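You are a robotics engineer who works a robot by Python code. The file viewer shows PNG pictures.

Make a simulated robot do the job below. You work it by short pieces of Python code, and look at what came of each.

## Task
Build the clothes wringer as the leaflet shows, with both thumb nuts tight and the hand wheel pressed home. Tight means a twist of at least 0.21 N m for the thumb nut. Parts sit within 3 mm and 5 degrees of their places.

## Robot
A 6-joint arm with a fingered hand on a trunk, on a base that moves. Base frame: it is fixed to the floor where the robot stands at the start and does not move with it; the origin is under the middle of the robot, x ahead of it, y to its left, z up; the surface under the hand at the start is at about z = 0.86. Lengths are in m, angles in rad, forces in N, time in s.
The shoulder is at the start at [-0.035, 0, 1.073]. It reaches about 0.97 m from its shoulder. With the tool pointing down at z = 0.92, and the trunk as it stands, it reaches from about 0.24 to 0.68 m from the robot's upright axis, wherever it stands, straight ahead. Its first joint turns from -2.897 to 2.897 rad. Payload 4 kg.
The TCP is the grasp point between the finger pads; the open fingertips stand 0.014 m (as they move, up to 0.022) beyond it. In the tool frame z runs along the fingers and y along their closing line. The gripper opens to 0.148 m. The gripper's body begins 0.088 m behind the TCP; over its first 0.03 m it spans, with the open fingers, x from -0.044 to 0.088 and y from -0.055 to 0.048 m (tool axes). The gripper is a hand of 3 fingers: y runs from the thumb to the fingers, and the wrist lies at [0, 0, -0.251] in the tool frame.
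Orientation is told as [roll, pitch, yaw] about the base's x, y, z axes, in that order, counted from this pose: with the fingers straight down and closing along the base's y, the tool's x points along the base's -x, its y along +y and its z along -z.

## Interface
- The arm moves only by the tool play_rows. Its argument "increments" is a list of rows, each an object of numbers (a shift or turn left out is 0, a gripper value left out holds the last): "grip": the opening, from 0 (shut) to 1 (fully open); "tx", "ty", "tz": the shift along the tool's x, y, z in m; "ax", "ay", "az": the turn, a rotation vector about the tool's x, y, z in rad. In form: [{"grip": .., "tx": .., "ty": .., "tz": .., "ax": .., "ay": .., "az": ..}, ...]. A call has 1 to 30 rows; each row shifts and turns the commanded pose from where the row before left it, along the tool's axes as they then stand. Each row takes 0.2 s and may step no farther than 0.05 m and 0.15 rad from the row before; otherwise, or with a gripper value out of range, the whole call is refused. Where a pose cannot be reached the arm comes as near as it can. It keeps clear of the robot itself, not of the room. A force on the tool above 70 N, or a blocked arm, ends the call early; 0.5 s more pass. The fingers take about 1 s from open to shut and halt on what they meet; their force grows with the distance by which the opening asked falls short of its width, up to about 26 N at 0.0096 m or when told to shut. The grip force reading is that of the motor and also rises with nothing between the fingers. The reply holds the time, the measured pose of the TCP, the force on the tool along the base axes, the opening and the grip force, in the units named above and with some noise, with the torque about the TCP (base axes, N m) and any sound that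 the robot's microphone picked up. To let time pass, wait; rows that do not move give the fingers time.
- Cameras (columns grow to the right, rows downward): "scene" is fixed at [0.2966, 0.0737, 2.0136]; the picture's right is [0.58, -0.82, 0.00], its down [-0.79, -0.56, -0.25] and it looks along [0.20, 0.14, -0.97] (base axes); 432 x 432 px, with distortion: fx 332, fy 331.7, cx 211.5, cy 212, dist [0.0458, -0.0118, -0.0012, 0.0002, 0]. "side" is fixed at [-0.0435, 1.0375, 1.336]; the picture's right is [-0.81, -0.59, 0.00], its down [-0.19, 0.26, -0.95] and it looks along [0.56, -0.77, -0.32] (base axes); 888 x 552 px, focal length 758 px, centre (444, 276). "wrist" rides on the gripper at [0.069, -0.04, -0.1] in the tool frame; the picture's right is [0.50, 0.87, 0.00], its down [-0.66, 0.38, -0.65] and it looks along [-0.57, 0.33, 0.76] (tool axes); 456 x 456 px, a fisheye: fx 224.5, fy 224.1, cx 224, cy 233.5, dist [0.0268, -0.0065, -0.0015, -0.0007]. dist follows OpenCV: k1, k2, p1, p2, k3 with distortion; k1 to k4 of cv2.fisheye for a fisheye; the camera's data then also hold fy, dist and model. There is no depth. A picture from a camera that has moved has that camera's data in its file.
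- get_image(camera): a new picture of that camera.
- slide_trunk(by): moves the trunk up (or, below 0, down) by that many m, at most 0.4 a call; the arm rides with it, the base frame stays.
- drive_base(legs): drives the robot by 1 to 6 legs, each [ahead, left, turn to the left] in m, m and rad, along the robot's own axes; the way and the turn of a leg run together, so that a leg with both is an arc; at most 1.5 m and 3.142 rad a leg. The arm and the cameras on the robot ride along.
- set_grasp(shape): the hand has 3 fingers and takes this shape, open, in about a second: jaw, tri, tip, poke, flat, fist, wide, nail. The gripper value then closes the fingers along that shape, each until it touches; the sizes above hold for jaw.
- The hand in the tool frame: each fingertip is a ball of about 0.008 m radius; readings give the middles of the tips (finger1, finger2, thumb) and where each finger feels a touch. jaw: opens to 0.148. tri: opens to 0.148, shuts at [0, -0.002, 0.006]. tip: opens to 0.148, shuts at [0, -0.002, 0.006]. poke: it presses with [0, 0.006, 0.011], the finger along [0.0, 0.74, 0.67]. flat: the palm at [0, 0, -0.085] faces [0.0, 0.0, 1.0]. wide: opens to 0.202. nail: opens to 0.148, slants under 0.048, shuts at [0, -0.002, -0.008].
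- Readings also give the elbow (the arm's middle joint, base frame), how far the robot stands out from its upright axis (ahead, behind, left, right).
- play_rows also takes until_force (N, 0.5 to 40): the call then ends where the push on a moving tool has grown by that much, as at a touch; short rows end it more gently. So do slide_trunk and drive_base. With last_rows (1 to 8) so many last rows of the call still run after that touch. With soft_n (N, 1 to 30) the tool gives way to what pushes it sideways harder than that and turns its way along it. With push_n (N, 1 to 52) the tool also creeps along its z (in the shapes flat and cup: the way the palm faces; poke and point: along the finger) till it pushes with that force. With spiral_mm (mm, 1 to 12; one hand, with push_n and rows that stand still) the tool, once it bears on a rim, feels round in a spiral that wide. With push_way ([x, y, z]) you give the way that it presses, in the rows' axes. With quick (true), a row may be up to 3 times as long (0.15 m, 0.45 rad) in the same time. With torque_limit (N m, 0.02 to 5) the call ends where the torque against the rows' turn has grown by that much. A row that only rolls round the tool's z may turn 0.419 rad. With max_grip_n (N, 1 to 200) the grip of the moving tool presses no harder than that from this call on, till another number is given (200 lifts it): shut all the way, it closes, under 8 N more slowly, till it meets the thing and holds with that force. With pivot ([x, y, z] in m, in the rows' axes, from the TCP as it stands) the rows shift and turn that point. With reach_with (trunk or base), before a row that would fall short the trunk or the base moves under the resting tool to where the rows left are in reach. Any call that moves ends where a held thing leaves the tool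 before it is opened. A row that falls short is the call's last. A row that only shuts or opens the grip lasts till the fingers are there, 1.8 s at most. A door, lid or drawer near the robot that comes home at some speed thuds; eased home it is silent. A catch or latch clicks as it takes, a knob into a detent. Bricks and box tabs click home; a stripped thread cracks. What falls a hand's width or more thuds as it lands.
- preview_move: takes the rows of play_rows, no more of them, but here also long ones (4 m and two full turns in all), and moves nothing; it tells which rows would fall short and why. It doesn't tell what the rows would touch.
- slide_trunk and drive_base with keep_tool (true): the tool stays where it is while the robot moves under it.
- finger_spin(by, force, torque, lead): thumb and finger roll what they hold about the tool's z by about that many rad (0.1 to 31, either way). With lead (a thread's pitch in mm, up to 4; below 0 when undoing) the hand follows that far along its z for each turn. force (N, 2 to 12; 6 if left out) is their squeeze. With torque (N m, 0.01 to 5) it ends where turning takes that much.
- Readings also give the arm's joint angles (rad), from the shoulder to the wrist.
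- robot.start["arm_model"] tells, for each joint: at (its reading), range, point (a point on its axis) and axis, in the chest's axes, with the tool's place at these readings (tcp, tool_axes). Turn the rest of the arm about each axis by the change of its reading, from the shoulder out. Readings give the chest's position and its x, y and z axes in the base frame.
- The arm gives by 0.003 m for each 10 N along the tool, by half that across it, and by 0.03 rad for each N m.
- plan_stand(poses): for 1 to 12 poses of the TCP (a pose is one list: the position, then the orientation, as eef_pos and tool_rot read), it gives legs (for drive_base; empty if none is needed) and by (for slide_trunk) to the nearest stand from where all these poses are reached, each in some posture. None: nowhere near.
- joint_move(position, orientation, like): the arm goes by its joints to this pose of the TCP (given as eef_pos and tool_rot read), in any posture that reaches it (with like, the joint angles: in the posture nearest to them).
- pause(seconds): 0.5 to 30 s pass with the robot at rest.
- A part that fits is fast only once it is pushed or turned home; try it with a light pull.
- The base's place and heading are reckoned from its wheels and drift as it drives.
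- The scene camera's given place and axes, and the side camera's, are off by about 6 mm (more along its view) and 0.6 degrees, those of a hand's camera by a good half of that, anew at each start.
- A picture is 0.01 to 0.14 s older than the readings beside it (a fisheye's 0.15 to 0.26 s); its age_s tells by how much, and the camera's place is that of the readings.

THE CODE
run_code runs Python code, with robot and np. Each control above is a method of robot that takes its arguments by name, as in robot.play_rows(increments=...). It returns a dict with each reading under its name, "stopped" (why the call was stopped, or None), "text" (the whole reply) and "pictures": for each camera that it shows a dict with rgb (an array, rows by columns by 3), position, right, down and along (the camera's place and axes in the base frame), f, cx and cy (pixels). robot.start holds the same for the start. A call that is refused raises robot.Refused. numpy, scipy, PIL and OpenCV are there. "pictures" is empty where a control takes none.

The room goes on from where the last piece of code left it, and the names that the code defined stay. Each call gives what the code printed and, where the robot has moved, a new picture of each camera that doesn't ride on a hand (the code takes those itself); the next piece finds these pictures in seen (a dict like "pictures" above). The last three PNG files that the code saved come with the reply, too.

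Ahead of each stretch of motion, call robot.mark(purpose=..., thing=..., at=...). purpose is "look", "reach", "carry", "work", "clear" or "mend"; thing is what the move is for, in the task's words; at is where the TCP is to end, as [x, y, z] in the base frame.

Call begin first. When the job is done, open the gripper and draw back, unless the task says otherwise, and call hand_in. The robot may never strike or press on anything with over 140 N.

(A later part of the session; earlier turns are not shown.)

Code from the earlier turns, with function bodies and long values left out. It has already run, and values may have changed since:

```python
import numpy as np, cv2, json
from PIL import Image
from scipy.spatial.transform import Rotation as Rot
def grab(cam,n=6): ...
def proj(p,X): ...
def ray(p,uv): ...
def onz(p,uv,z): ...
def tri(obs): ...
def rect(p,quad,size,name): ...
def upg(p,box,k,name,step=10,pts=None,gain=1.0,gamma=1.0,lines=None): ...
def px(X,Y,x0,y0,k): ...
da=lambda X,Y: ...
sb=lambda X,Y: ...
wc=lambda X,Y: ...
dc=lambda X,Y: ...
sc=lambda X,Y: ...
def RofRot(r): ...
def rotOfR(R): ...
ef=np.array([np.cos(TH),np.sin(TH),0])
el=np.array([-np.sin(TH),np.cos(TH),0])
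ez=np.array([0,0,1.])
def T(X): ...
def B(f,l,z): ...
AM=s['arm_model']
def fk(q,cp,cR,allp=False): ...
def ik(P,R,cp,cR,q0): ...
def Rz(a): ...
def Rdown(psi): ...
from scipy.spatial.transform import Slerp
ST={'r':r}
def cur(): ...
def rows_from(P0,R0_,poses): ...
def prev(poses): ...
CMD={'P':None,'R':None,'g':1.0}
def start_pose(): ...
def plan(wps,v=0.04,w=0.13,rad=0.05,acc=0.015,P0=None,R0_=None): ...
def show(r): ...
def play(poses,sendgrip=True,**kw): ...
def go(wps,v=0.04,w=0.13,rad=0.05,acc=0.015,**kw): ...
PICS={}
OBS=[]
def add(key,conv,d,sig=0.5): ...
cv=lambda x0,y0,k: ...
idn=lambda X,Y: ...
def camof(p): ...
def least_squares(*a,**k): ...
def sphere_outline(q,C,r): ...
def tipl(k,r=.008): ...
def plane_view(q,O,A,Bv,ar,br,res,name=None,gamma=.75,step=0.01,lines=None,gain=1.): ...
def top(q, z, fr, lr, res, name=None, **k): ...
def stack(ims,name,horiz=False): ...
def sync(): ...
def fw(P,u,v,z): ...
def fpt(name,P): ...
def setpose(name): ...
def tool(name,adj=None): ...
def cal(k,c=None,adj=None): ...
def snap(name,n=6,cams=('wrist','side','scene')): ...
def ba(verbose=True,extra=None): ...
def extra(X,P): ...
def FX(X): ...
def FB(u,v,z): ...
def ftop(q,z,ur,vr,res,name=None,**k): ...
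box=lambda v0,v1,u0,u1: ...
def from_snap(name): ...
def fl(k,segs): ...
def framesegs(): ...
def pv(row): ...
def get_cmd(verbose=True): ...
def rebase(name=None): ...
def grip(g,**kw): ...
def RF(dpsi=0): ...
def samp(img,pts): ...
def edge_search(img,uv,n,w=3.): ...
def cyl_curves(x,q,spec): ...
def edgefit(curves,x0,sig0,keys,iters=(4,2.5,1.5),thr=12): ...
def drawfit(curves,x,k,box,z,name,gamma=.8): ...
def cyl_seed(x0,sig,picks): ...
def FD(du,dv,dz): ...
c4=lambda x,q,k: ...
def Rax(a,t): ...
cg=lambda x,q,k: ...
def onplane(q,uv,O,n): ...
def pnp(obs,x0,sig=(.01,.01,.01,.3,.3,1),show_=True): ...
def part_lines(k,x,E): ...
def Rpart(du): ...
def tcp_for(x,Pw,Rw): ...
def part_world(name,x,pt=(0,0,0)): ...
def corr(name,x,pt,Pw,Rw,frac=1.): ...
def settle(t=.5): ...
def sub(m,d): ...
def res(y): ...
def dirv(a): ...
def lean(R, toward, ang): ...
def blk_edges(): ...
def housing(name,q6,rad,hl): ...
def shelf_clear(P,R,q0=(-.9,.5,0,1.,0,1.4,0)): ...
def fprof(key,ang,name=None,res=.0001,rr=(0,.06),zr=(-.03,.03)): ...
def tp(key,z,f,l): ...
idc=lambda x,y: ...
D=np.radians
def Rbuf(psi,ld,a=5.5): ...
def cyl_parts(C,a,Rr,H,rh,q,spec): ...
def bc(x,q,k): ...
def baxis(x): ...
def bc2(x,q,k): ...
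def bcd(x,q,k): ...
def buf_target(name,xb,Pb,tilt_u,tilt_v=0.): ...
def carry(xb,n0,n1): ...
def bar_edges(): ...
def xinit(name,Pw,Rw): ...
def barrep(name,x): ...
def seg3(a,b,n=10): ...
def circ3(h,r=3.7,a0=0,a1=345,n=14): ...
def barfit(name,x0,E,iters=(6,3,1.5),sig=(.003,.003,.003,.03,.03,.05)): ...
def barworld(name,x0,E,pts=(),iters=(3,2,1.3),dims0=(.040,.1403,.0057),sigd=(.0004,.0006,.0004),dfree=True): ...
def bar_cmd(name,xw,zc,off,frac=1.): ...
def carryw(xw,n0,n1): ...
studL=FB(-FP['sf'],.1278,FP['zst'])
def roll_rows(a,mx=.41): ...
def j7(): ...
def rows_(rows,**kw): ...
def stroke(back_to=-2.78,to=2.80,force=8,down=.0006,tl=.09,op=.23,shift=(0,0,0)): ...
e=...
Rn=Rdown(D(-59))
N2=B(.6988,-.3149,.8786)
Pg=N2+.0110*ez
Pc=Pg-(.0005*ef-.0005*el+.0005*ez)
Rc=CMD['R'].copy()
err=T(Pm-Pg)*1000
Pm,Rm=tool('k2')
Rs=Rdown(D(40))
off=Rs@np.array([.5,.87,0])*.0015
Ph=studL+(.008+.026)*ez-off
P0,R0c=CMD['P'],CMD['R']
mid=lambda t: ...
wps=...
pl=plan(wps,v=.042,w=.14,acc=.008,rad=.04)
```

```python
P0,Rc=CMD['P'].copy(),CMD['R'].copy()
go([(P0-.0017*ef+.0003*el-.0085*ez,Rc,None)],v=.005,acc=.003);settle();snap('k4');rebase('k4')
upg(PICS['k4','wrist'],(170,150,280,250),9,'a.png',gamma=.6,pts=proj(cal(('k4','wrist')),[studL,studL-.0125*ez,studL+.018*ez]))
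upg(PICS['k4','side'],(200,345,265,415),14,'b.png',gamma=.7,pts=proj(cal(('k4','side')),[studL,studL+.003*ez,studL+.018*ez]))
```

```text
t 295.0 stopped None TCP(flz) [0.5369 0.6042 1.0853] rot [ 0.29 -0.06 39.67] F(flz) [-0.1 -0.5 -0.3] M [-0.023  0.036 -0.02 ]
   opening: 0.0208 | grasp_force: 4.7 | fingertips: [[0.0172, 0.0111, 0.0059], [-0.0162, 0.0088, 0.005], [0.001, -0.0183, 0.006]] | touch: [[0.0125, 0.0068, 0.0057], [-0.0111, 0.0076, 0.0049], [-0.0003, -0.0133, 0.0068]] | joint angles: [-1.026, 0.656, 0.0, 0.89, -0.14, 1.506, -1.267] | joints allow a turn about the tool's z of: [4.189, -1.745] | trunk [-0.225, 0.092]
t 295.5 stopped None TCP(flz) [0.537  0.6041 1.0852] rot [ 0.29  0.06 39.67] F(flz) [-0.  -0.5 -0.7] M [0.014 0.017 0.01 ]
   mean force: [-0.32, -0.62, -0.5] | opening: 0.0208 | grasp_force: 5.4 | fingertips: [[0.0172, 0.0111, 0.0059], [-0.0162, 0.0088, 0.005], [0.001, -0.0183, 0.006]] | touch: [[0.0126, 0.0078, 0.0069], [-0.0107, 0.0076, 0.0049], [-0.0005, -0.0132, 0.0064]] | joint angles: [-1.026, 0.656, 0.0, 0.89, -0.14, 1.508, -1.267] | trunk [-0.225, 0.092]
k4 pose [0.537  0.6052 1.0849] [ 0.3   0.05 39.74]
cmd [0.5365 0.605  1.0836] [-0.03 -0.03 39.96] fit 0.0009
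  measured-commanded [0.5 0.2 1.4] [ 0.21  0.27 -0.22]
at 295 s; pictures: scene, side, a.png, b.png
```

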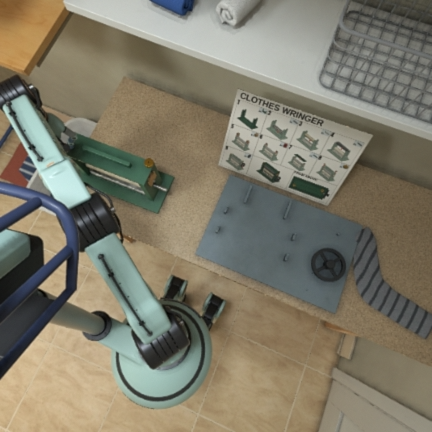

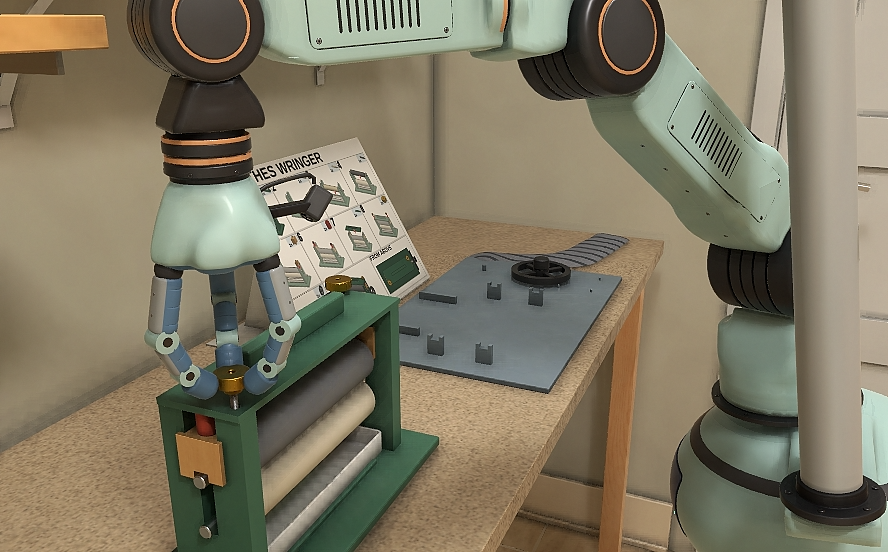

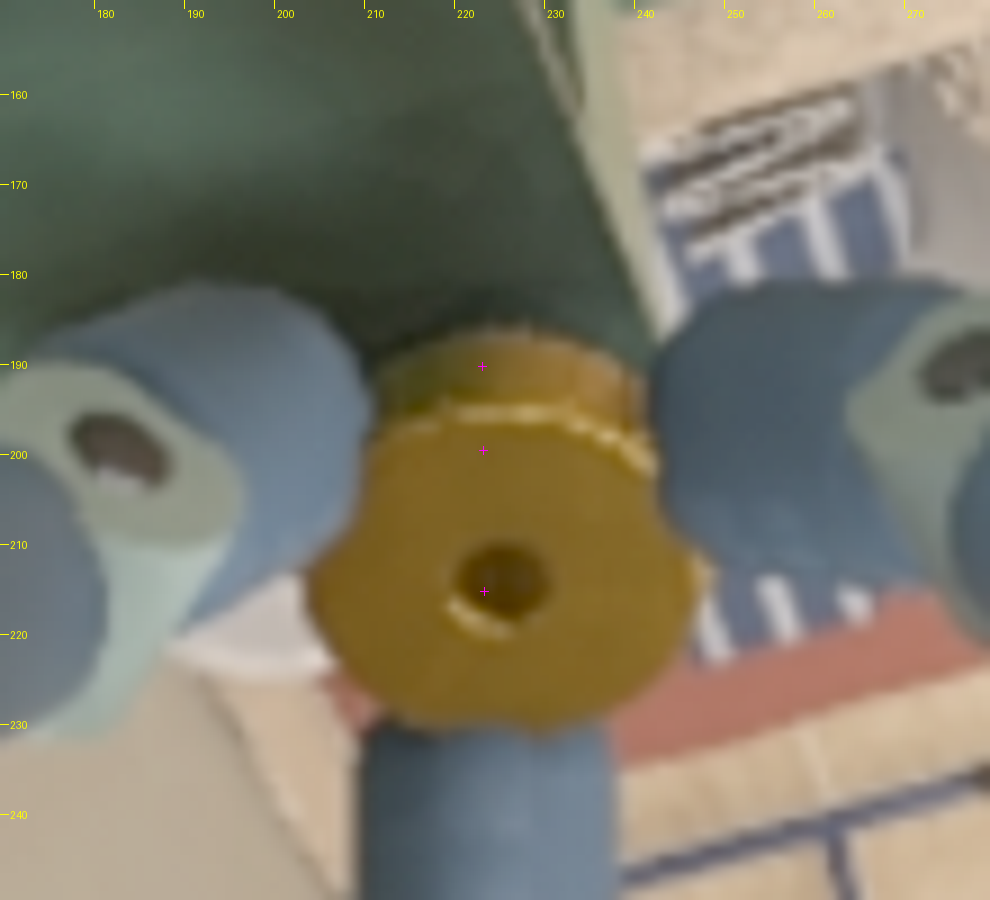

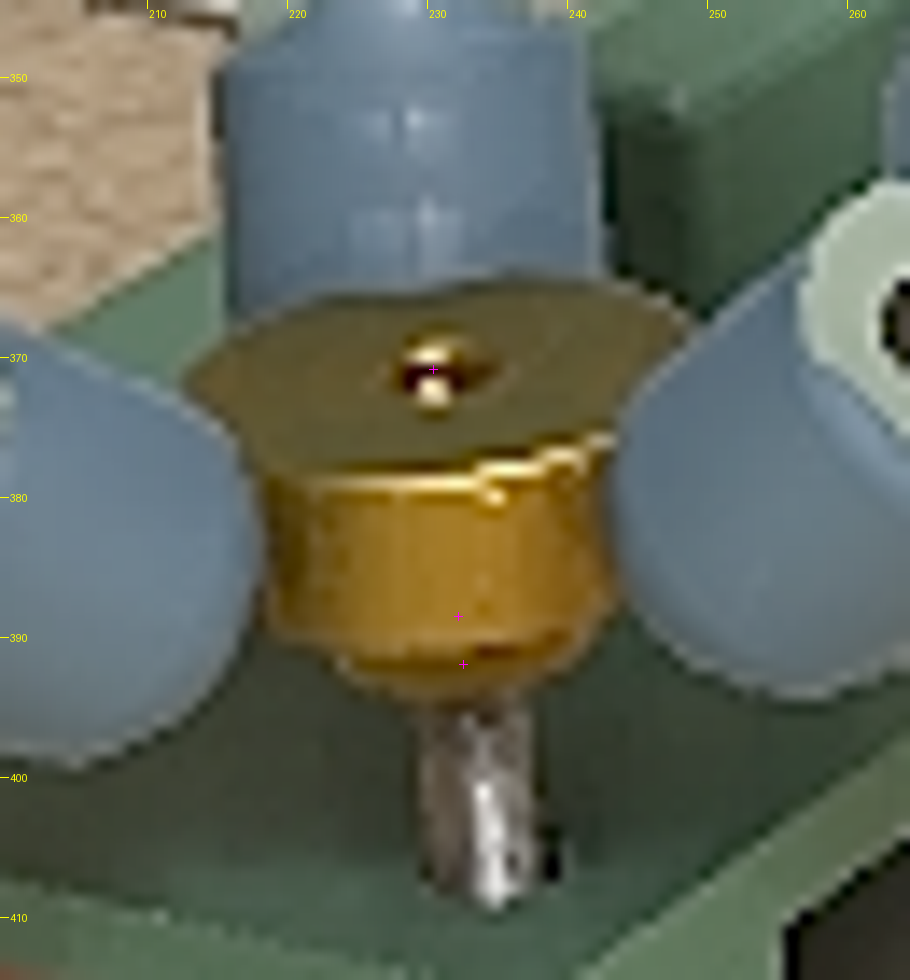

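```python
P0,Rc=CMD['P'].copy(),CMD['R'].copy()
dz=[.0007,.0015,.0025,.0037,.005,.0062,.0074,.0084,.0092,.010]
play([(P0-z*ez,Rc,None) for z in dz],sendgrip=False,until_force=3.);settle();snap('k5');rebase('k5')
upg(PICS['k5','wrist'],(170,150,280,250),9,'a.png',gamma=.6,pts=proj(cal(('k5','wrist')),[studL,studL+.008*ez]))
upg(PICS['k5','side'],(200,355,265,425),14,'b.png',gamma=.7,pts=proj(cal(('k5','side')),[studL+k*ez for k in(-.0125,-.0075,0,.004,.008)]))
```

```text
t 297.7 stopped None TCP(flz) [0.5356 0.6045 1.074 ] rot [ 0.29 -0.06 39.67] F(flz) [ 1.  -0.1  2.9] M [-0.036 -0.023  0.02 ]
   opening: 0.0212 | grasp_force: 5.9 | fingertips: [[0.0172, 0.0111, 0.0059], [-0.0162, 0.0088, 0.005], [0.001, -0.0183, 0.006]] | touch: [[0.0129, 0.0067, 0.0059], [-0.0105, 0.0066, 0.005], [-0.0002, -0.0122, 0.0055]] | joint angles: [-1.025, 0.656, 0.0, 0.92, -0.141, 1.478, -1.265] | joints allow a turn about the tool's z of: [4.189, -1.745] | trunk [-0.225, 0.092]
t 298.2 stopped None TCP(flz) [0.5356 0.6044 1.074 ] rot [ 0.29  0.06 39.67] F(flz) [0.5 0.1 2.4] M [-0.02   0.004 -0.04 ]
   mean force: [0.46, -0.75, 2.46] | opening: 0.021 | grasp_force: 5.7 | fingertips: [[0.0172, 0.0111, 0.0059], [-0.0162, 0.0088, 0.005], [0.001, -0.0183, 0.006]] | touch: [[0.0126, 0.0068, 0.0065], [-0.0106, 0.0074, 0.0052], [0.0001, -0.012, 0.0056]] | joint angles: [-1.025, 0.656, 0.0, 0.918, -0.141, 1.478, -1.265] | trunk [-0.225, 0.092]
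k5 pose [0.5367 0.6046 1.074 ] [ 0.24  0.06 39.72]
cmd [0.5365 0.605  1.0736] [-0.03 -0.03 39.96] fit 0.0009
  measured-commanded [ 0.2 -0.4  0.4] [ 0.16  0.24 -0.24]
at 298 s; pictures: scene, side, a.png, b.png
```

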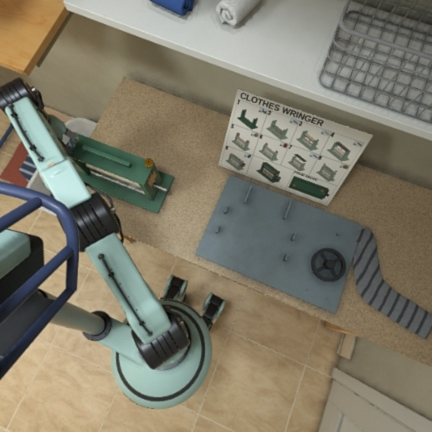

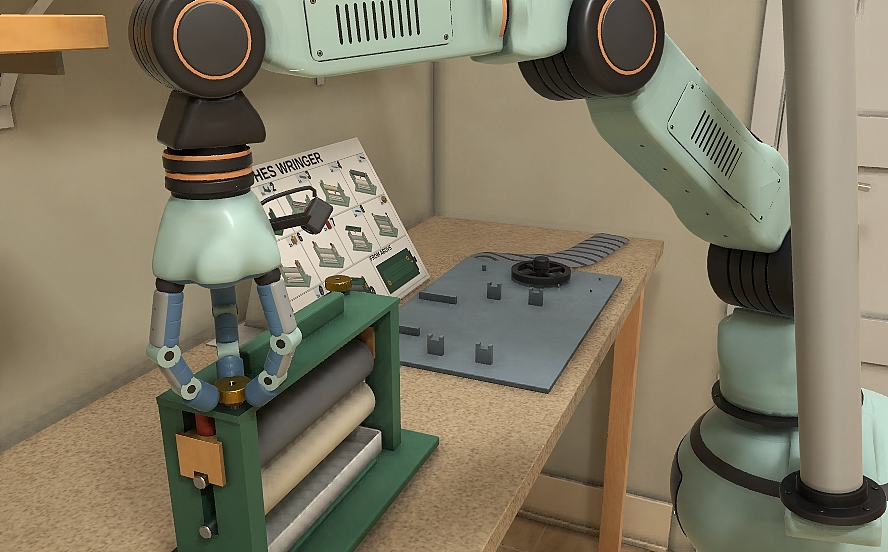

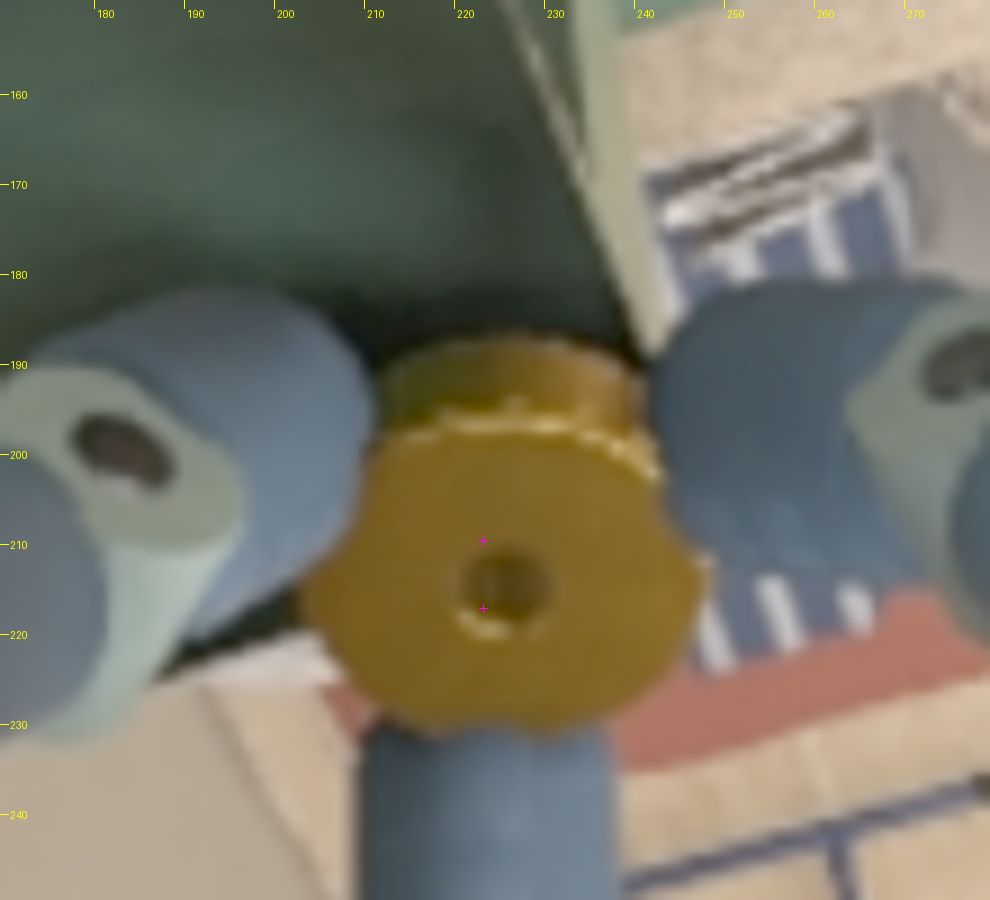

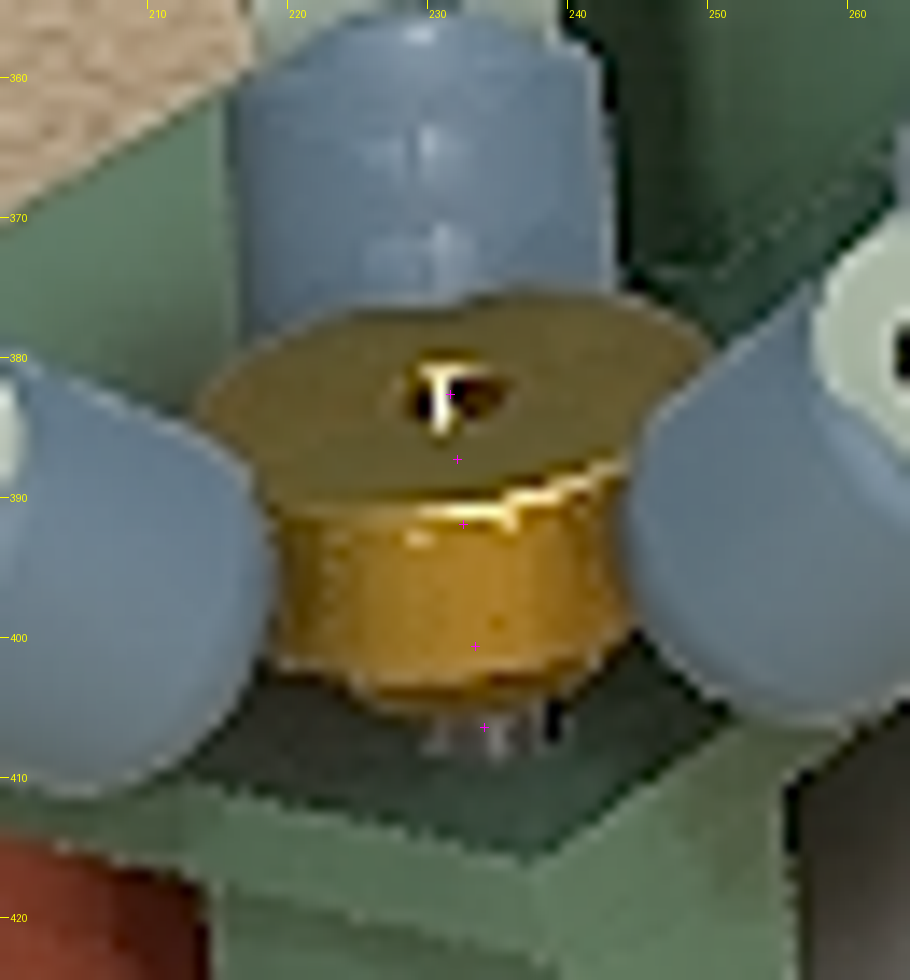

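```python
robot.mark(purpose='work',thing='thumb nut',at=[float(x) for x in CMD['P']-.0025*ez])
r=rows_(roll_rows(2.80-j7()),torque_limit=.09)
if not r['stopped']:
    R=RofRot(r['tool_rot']);dt=R.T@(dirv(D(160))*.0011)
    r=stroke(shift=dt,down=.0005)
settle();snap('k6')
upg(PICS['k6','wrist'],(170,150,280,250),9,'a.png',gamma=.6,pts=proj(cal(('k6','wrist')),[studL,studL+.008*ez]))
upg(PICS['k6','side'],(200,355,265,425),14,'b.png',gamma=.7,pts=proj(cal(('k6','side')),[studL+k*ez for k in(-.0125,-.0075,0,.004,.008)]))
```

```text
t 300.8 None TCP [0.5348 0.6048 1.0742] j7 2.805 F [-2.1 -0.7  2.5] Mz 0.04 grip 5.8 0.0215
t 306.3 None TCP [0.5345 0.6045 1.0739] j7 -2.784 F [-0.4 -1.3  0.4] Mz 0.01 grip 5.9 0.0225
t 310.1 None TCP [0.5343 0.6045 1.0731] j7 2.808 F [-2.2 -3.8  0.4] Mz 0.0 grip 8.4 0.0224
t 310.6 stopped None TCP(flz) [0.5344 0.6045 1.0731] rot [  0.29   0.11 166.75] F(flz) [-0.9 -2.8  0.7] M [-0.007 -0.029  0.01 ]
   mean force: [0.16, -3.83, 0.11] | opening: 0.0223 | grasp_force: 8.0 | fingertips: [[0.0157, 0.0104, 0.0062], [-0.0166, 0.0086, 0.0052], [-0.0001, -0.0185, 0.0051]] | touch: [[0.0122, 0.0064, 0.0062], [-0.0113, 0.0045, 0.0057], [-0.0009, -0.0128, 0.0062]] | joint angles: [-1.028, 0.656, 0.0, 0.929, -0.148, 1.477, 2.808] | trunk [-0.225, 0.092]
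k6 pose [0.5337 0.6041 1.0725] [  0.28   0.08 166.74]
at 311 s; pictures: scene, side, a.png, b.png
```

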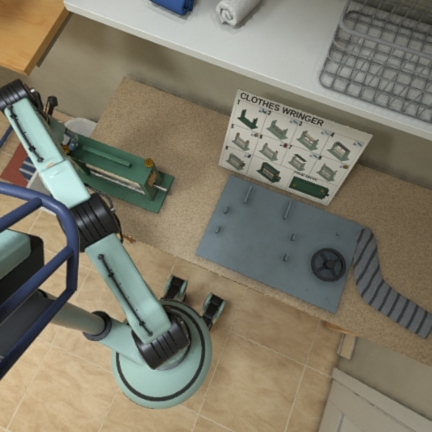

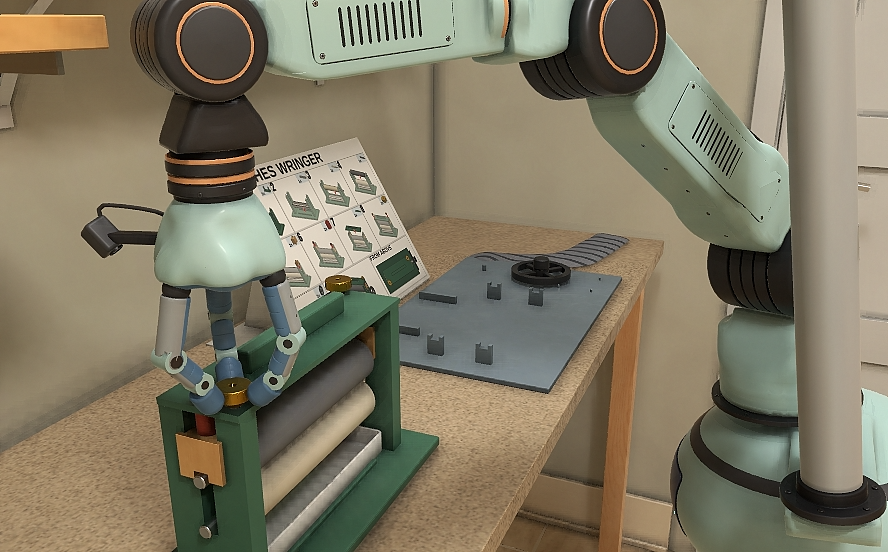

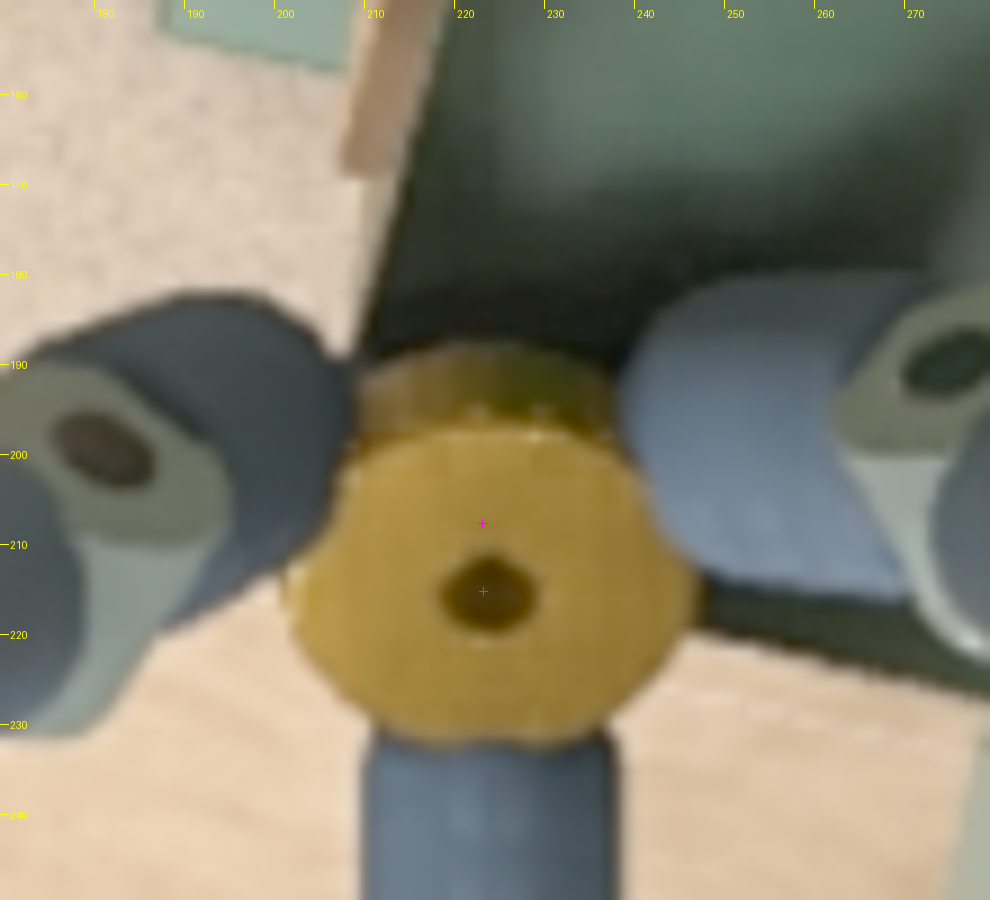

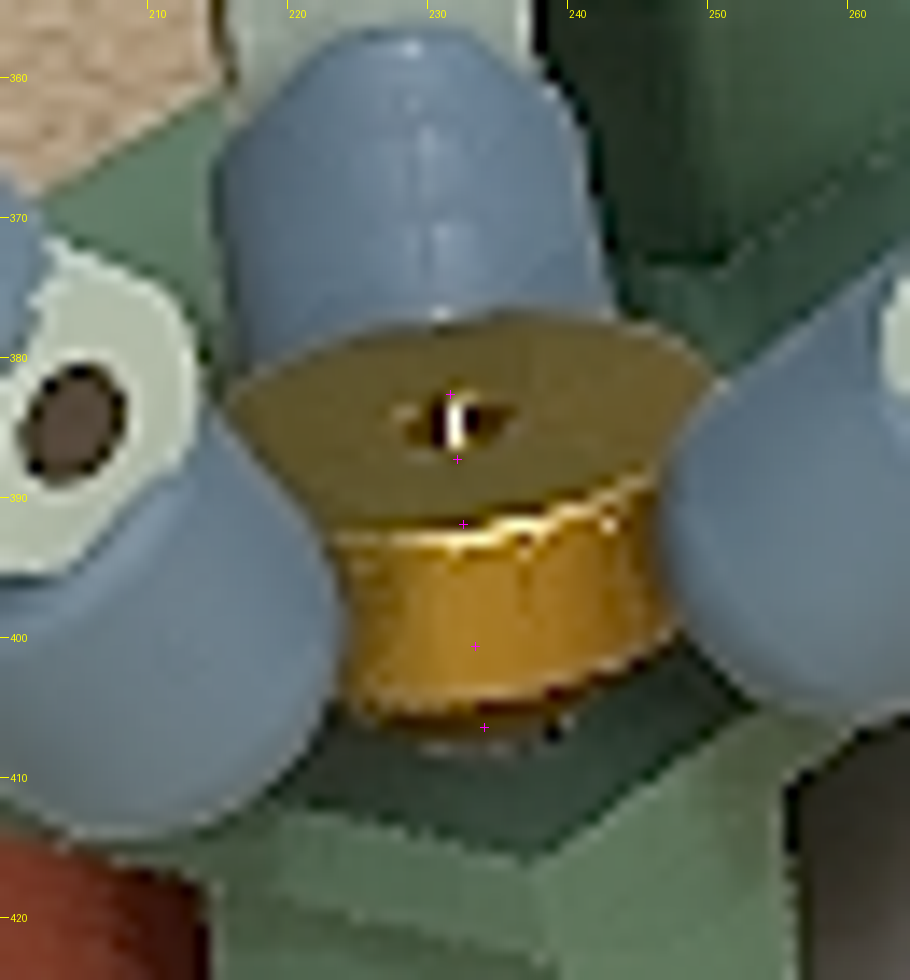

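```python
for i in range(4):
    r=stroke(down=.0005 if i<3 else 0)
    if r['stopped']: break
settle();snap('k7')
upg(PICS['k7','wrist'],(170,150,280,250),9,'a.png',gamma=.6,pts=proj(cal(('k7','wrist')),[studL,studL+.004*ez]))
upg(PICS['k7','side'],(200,355,265,425),14,'b.png',gamma=.7,pts=proj(cal(('k7','side')),[studL+k*ez for k in(-.0125,-.0075,0,.004,.008)]))
```

```text
t 315.8 None TCP [0.5359 0.6045 1.0742] j7 -2.789 F [ 0.2 -0.  -0.4] Mz -0.01 grip 5.9 0.023
t 319.4 None TCP [0.5346 0.6031 1.0727] j7 2.803 F [ 1.1 -2.7 -0.6] Mz 0.03 grip 8.1 0.0238
t 324.8 None TCP [0.5345 0.6031 1.0724] j7 -2.782 F [ 0.6 -0.6  0. ] Mz -0.02 grip 5.1 0.0238
t 328.4 None TCP [0.5358 0.6039 1.071 ] j7 2.798 F [ 0.6 -3.  -0.1] Mz 0.03 grip 8.1 0.0246
t 333.5 None TCP [0.5365 0.6043 1.0722] j7 -2.782 F [ 0.2 -0.6 -0.7] Mz 0.02 grip 5.4 0.023
t 337.6 stopped in row 16: the torque grew by the amount asked; the commanded pose is now the measured one TCP [0.5354 0.6055 1.071 ] j7 2.796 F [ 0.4 -0.7 -0.2] Mz 0.11 grip 7.2 0.0222
t 338.1 stopped None TCP(flz) [0.5355 0.6054 1.071 ] rot [ -0.17  -0.06 167.21] F(flz) [ 0.1 -1.8 -0.9] M [-0.016 -0.027  0.12 ]
   mean force: [0.33, -0.87, -0.42] | opening: 0.0221 | grasp_force: 8.3 | fingertips: [[0.0169, 0.0092, 0.0057], [-0.016, 0.0103, 0.0052], [-0.0003, -0.0176, 0.0061]] | touch: [[0.0132, 0.0056, 0.0054], [-0.0118, 0.0062, 0.0054], [0.0005, -0.0128, 0.0056]] | joint angles: [-1.025, 0.649, 0.0, 0.942, -0.143, 1.461, 2.796] | trunk [-0.225, 0.092]
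k7 pose [0.5347 0.6049 1.0712] [ -0.17  -0.13 167.27]
at 338 s; pictures: scene, side, a.png, b.png
```

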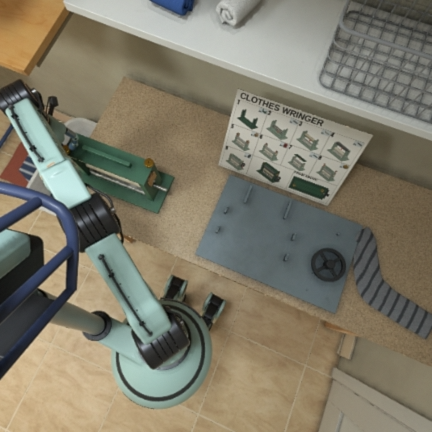

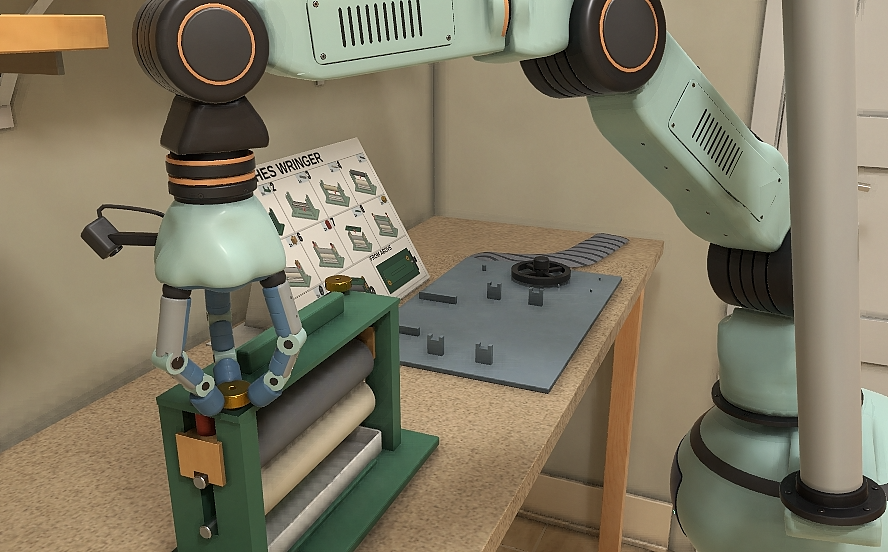

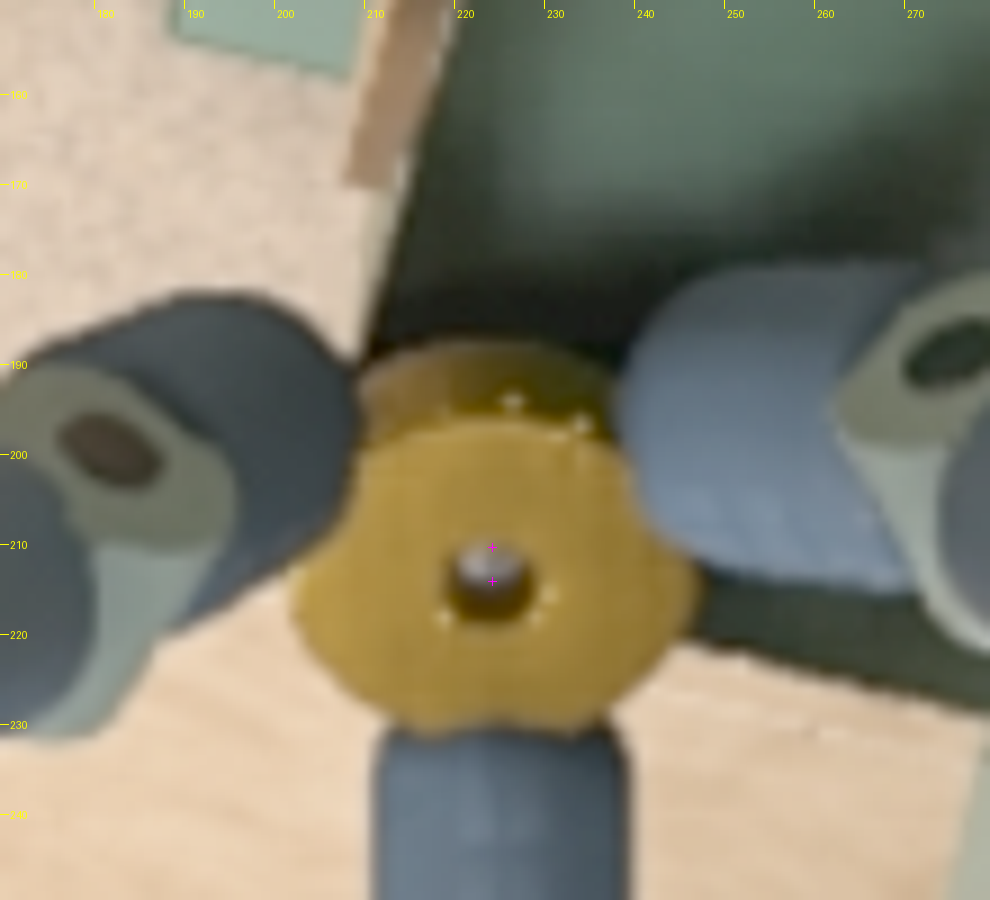

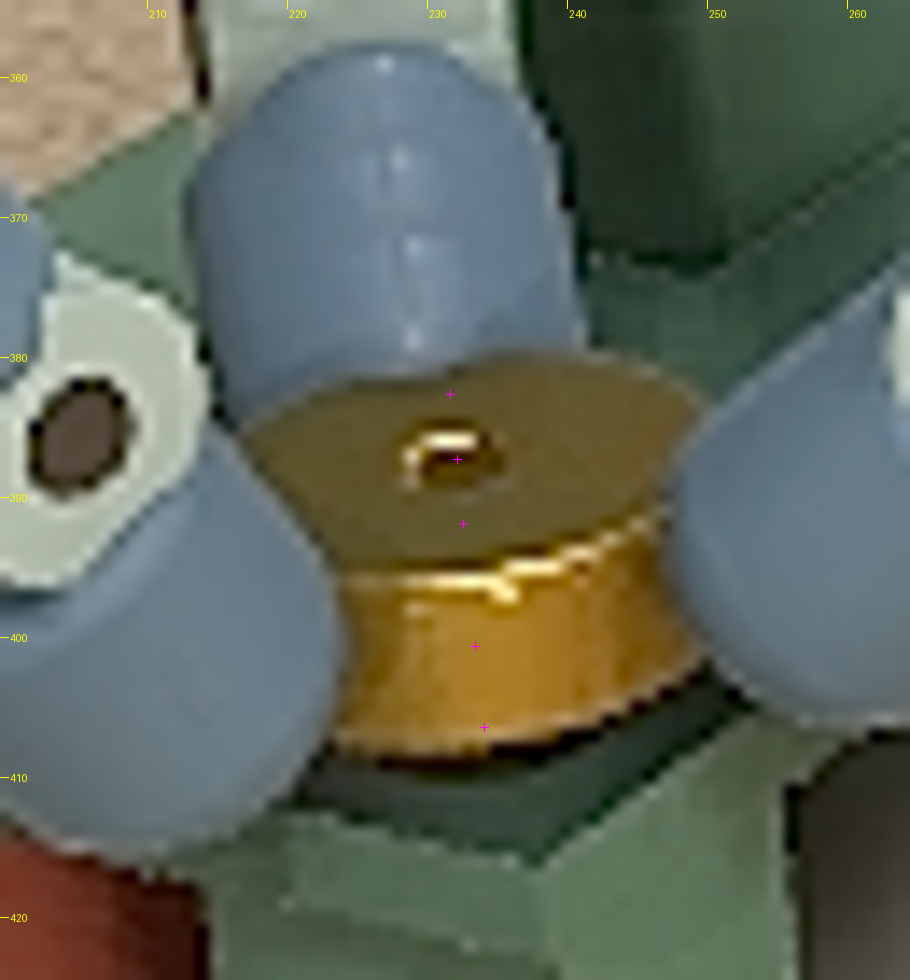

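```python
rows_([dict(grip=.23)]+roll_rows(1.55-j7())+[dict(grip=0.)],max_grip_n=22)
r=settle()
r=rows_([dict(az=.05)]*26,torque_limit=.26)
ms=[]
for i in range(2): r=settle();ms.append(r['moment'][2])
print(ms)
snap('k8')
upg(PICS['k8','side'],(150,355,280,445),8,'b.png',gamma=.7,pts=proj(cal(('k8','side')),[studL+k*ez for k in(.004,)]))
```

```text
t 341.4 None TCP [0.5343 0.6056 1.07  ] j7 1.553 F [-0.1  1.1  0.3] Mz 0.03 grip 15.7 0.0217
t 341.9 stopped None TCP(flz) [0.5343 0.6056 1.0701] rot [  -0.17   -0.06 -121.45] F(flz) [-1.7  0.9  0.3] M [-0.008  0.012  0.05 ]
   mean force: [-1.7, 0.72, -0.06] | opening: 0.0217 | grasp_force: 15.7 | fingertips: [[0.0158, 0.0092, 0.0059], [-0.0159, 0.0105, 0.0047], [-0.0003, -0.0176, 0.0061]] | touch: [[0.0113, 0.0077, 0.005], [-0.0106, 0.0071, 0.0058], [-0.0009, -0.0128, 0.0062]] | joint angles: [-1.026, 0.653, 0.0, 0.937, -0.143, 1.466, 1.553] | trunk [-0.225, 0.092]
t 349.0 None TCP [0.5378 0.6049 1.0699] j7 2.838 F [ 5.  -0.  -0.5] Mz 0.3 grip 22.0 0.0211
t 349.5 stopped None TCP(flz) [0.5378 0.6049 1.0699] rot [ -0.4    0.17 164.8 ] F(flz) [ 4.5 -0.1 -0.7] M [-0.006 -0.07   0.27 ]
   mean force: [4.98, 0.94, -0.12] | opening: 0.0211 | grasp_force: 21.5 | fingertips: [[0.0151, 0.0075, 0.0058], [-0.0169, 0.0105, 0.0049], [0.0003, -0.0174, 0.0053]] | touch: [[0.0099, 0.0069, 0.007], [-0.0136, 0.0066, 0.0046], [-0.0013, -0.0127, 0.0048]] | joint angles: [-1.025, 0.648, 0.0, 0.946, -0.145, 1.454, 2.838] | trunk [-0.225, 0.092]
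t 350.0 stopped None TCP(flz) [0.5378 0.6049 1.0699] rot [ -0.4    0.17 164.8 ] F(flz) [ 4.1 -0.3 -0.6] M [ 0.047 -0.021  0.25 ]
   mean force: [4.67, 1.02, 0.16] | opening: 0.0211 | grasp_force: 21.9 | fingertips: [[0.0151, 0.0075, 0.0058], [-0.0169, 0.0105, 0.0049], [0.0003, -0.0174, 0.0053]] | touch: [[0.0094, 0.0068, 0.006], [-0.0132, 0.0076, 0.0047], [-0.0012, -0.0124, 0.005]] | joint angles: [-1.025, 0.648, 0.0, 0.946, -0.145, 1.454, 2.838] | trunk [-0.225, 0.092]
[0.27, 0.25]
k8 pose [0.5364 0.604  1.0709] [ -0.36   0.14 164.81]
at 350 s; pictures: scene, side, b.png
```

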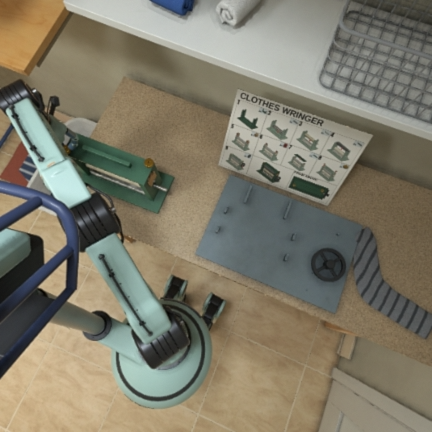

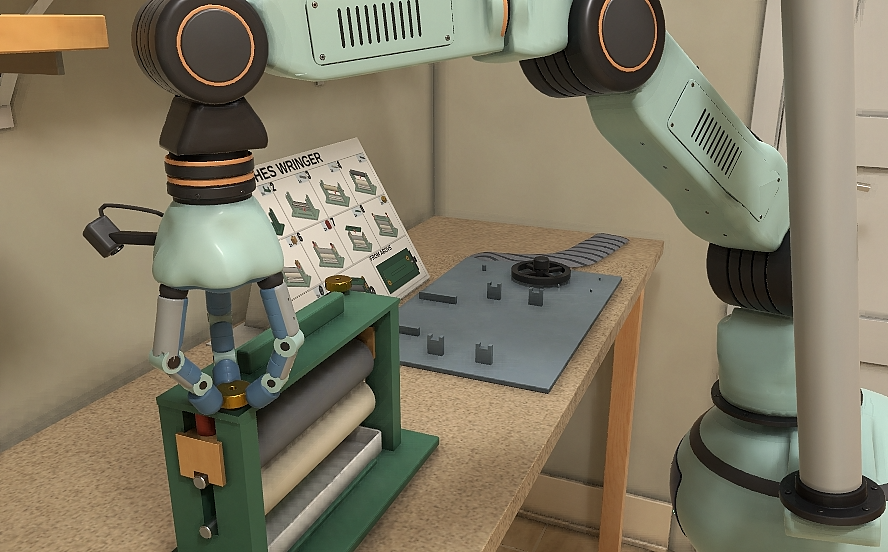

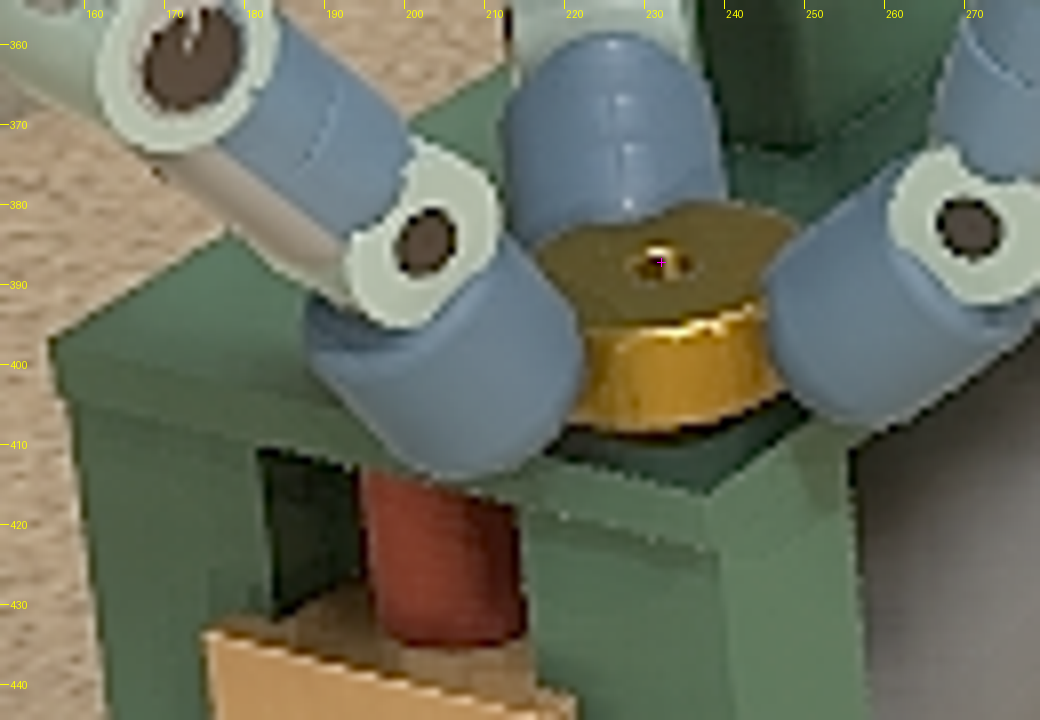

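```python
upg(PICS['k8','side'],(500,240,585,305),12,'a.png',gamma=.55,gain=1.3)
L=[]
for k in PICS:
    if k[1]=='wrist':
        q=cal(k);X=B(.558,-.301,.885);d=X-q['position'];uv=proj(q,X)[0]
        if 0<uv[0]<456 and 0<uv[1]<456 and d@q['along']>0 and np.linalg.norm(d)<.3: L.append((k[0],np.linalg.norm(d).round(3),uv.round().tolist(),np.degrees(np.arcsin(-d[2]/np.linalg.norm(d))).round(0)))
print(L)
stack([top((n,'wrist'),.885,(.49,.63),(-.23,-.37),.0003,gamma=.5) for n in('f1','k1')],'b.png',True)
stack([top((n,'wrist'),.885,(.49,.63),(-.23,-.37),.0003,gamma=.5) for n in('j1','b1')],'c.png',True)
```

```text
[('b1', np.float64(0.239), [166.0, 252.0], np.float64(42.0)), ('b2', np.float64(0.215), [158.0, 286.0], np.float64(33.0)), ('d1', np.float64(0.236), [71.0, 191.0], np.float64(39.0)), ('d2', np.float64(0.209), [45.0, 216.0], np.float64(31.0)), ('e1', np.float64(0.161), [99.0, 135.0], np.float64(54.0)), ('e2', np.float64(0.138), [86.0, 149.0], np.float64(50.0)), ('e3', np.float64(0.143), [85.0, 148.0], np.float64(50.0)), ('f1', np.float64(0.143), [231.0, 55.0], np.float64(83.0)), ('f2', np.float64(0.119), [231.0, 55.0], np.float64(83.0)), ('f3', np.float64(0.119), [231.0, 55.0], np.float64(83.0)), ('j1', np.float64(0.22), [137.0, 263.0], np.float64(37.0)), ('j2', np.float64(0.205), [131.0, 287.0], np.float64(31.0)), ('k1', np.float64(0.156), [123.0, 2.0], np.float64(61.0))]
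at 350 s; pictures: a.png, b.png, c.png
```

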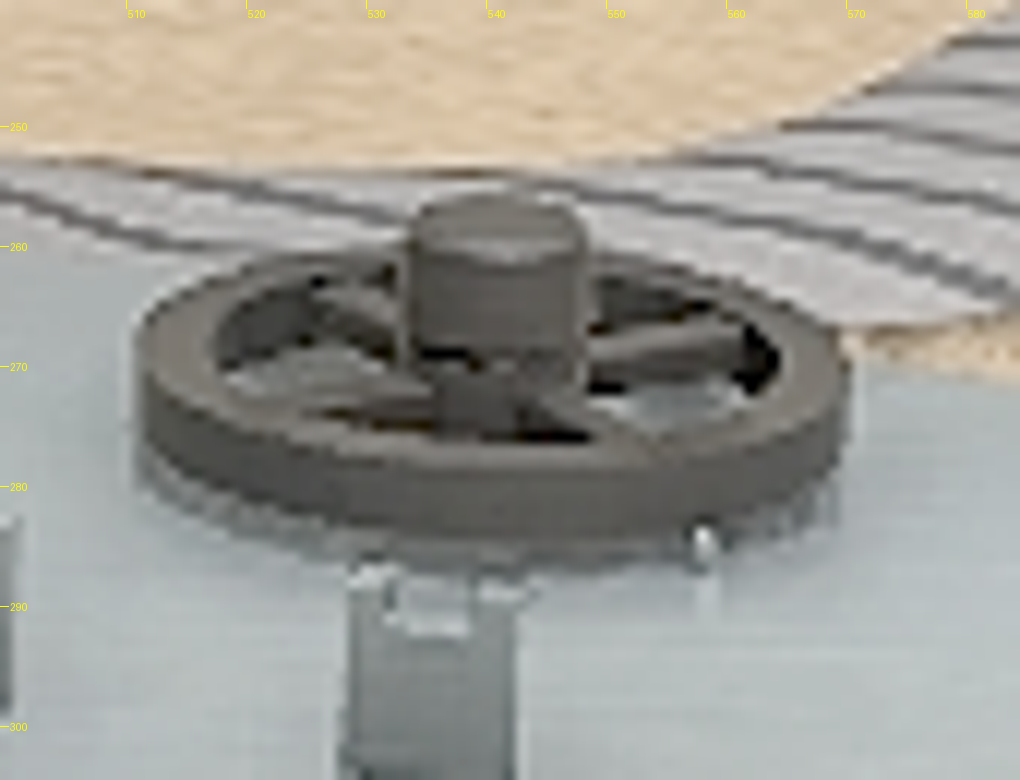

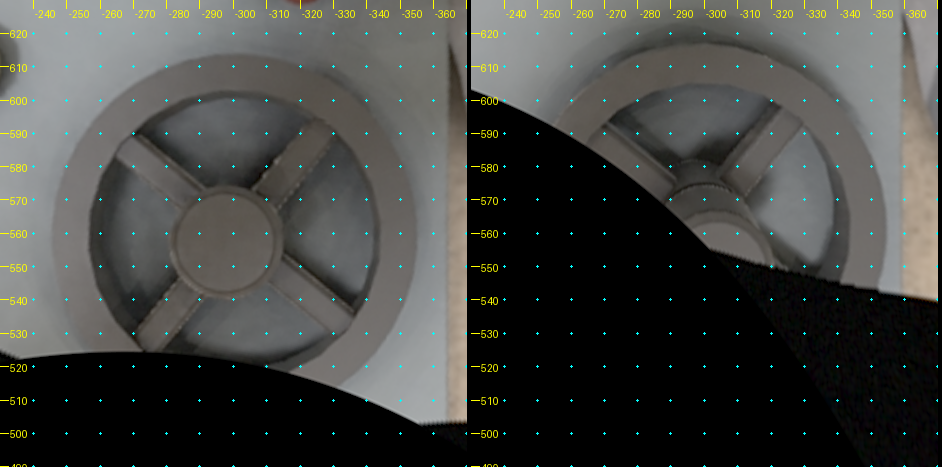

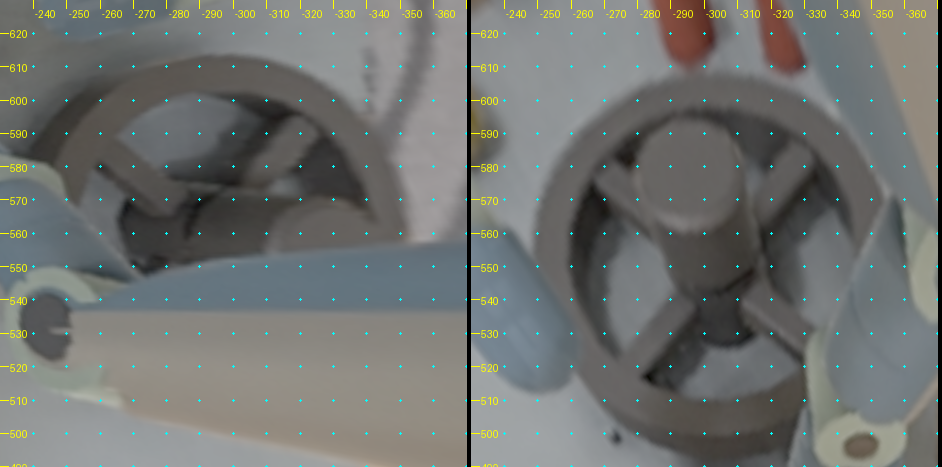

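```python
def circW(C,r,z,a0,a1,n=None):
    n=n or max(4,int(abs(a1-a0)/8));a=np.radians(np.linspace(a0,a1,n))[:,None]
    return B(C[0],C[1],z)+r*(np.cos(a)*ef+np.sin(a)*el)
# x: f,l,Ro,Ri,z1(top),z0(bottom),Rk,zk
WS={('f1','wrist'):[('o',-130,125),('i',-120,-55),('i',-25,35),('i',60,120),('k',-80,80)],
    ('k1','wrist'):[('o',-100,45),('i',-20,30)],
    ('j1','wrist'):[('o',-80,20),('b',35,60)],
    ('b1','wrist'):[('o',-30,80),('b',150,200),('k',-70,70),('i',160,200)],
    ('k8','side'):[('b',50,165),('o',-40,0),('o',220,250),('k',-140,-10)]}
def wc(x,q,k):
    return [circW(x[:2],*{'o':(x[2],x[4]),'i':(x[3],x[4]),'b':(x[2],x[5]),'k':(x[6],x[7])}[kind],a0,a1) for kind,a0,a1 in WS[k]]
xwh=edgefit(wc,np.array([.5585,-.3005,.056,.045,.881,.869,.014,.901]),[.002]*8,list(WS),iters=(3,2,1.5),thr=5)
ims=[]
for k,box,z in ((('f1','wrist'),(130,0,330,170),3),(('b1','wrist'),(105,195,235,310),4)):
    drawfit(wc,xwh,k,box,z,'t.png',gamma=.55);ims.append(Image.open('t.png').copy())
stack(ims,'a.png',True)
drawfit(wc,xwh,('k8','side'),(500,245,585,295),12,'b.png',gamma=.55)
print(AM['range'])
```

```text
fit [ 558.8 -300.2   56.7   45.2  880.5  864.1   14.9  901.1] sd [0.1 0.1 0.1 0.1 0.2 0.3 0.1 0.3] med 0.93
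[[-2.86234, 2.86234], [-1.46608, 2.05949], [0.0, 0.0], [0.03491, 2.56563], [-2.86234, 2.86234], [-2.00713, 2.00713], [-3.00197, 3.00197]]
at 350 s; pictures: t.png, a.png, b.png
```

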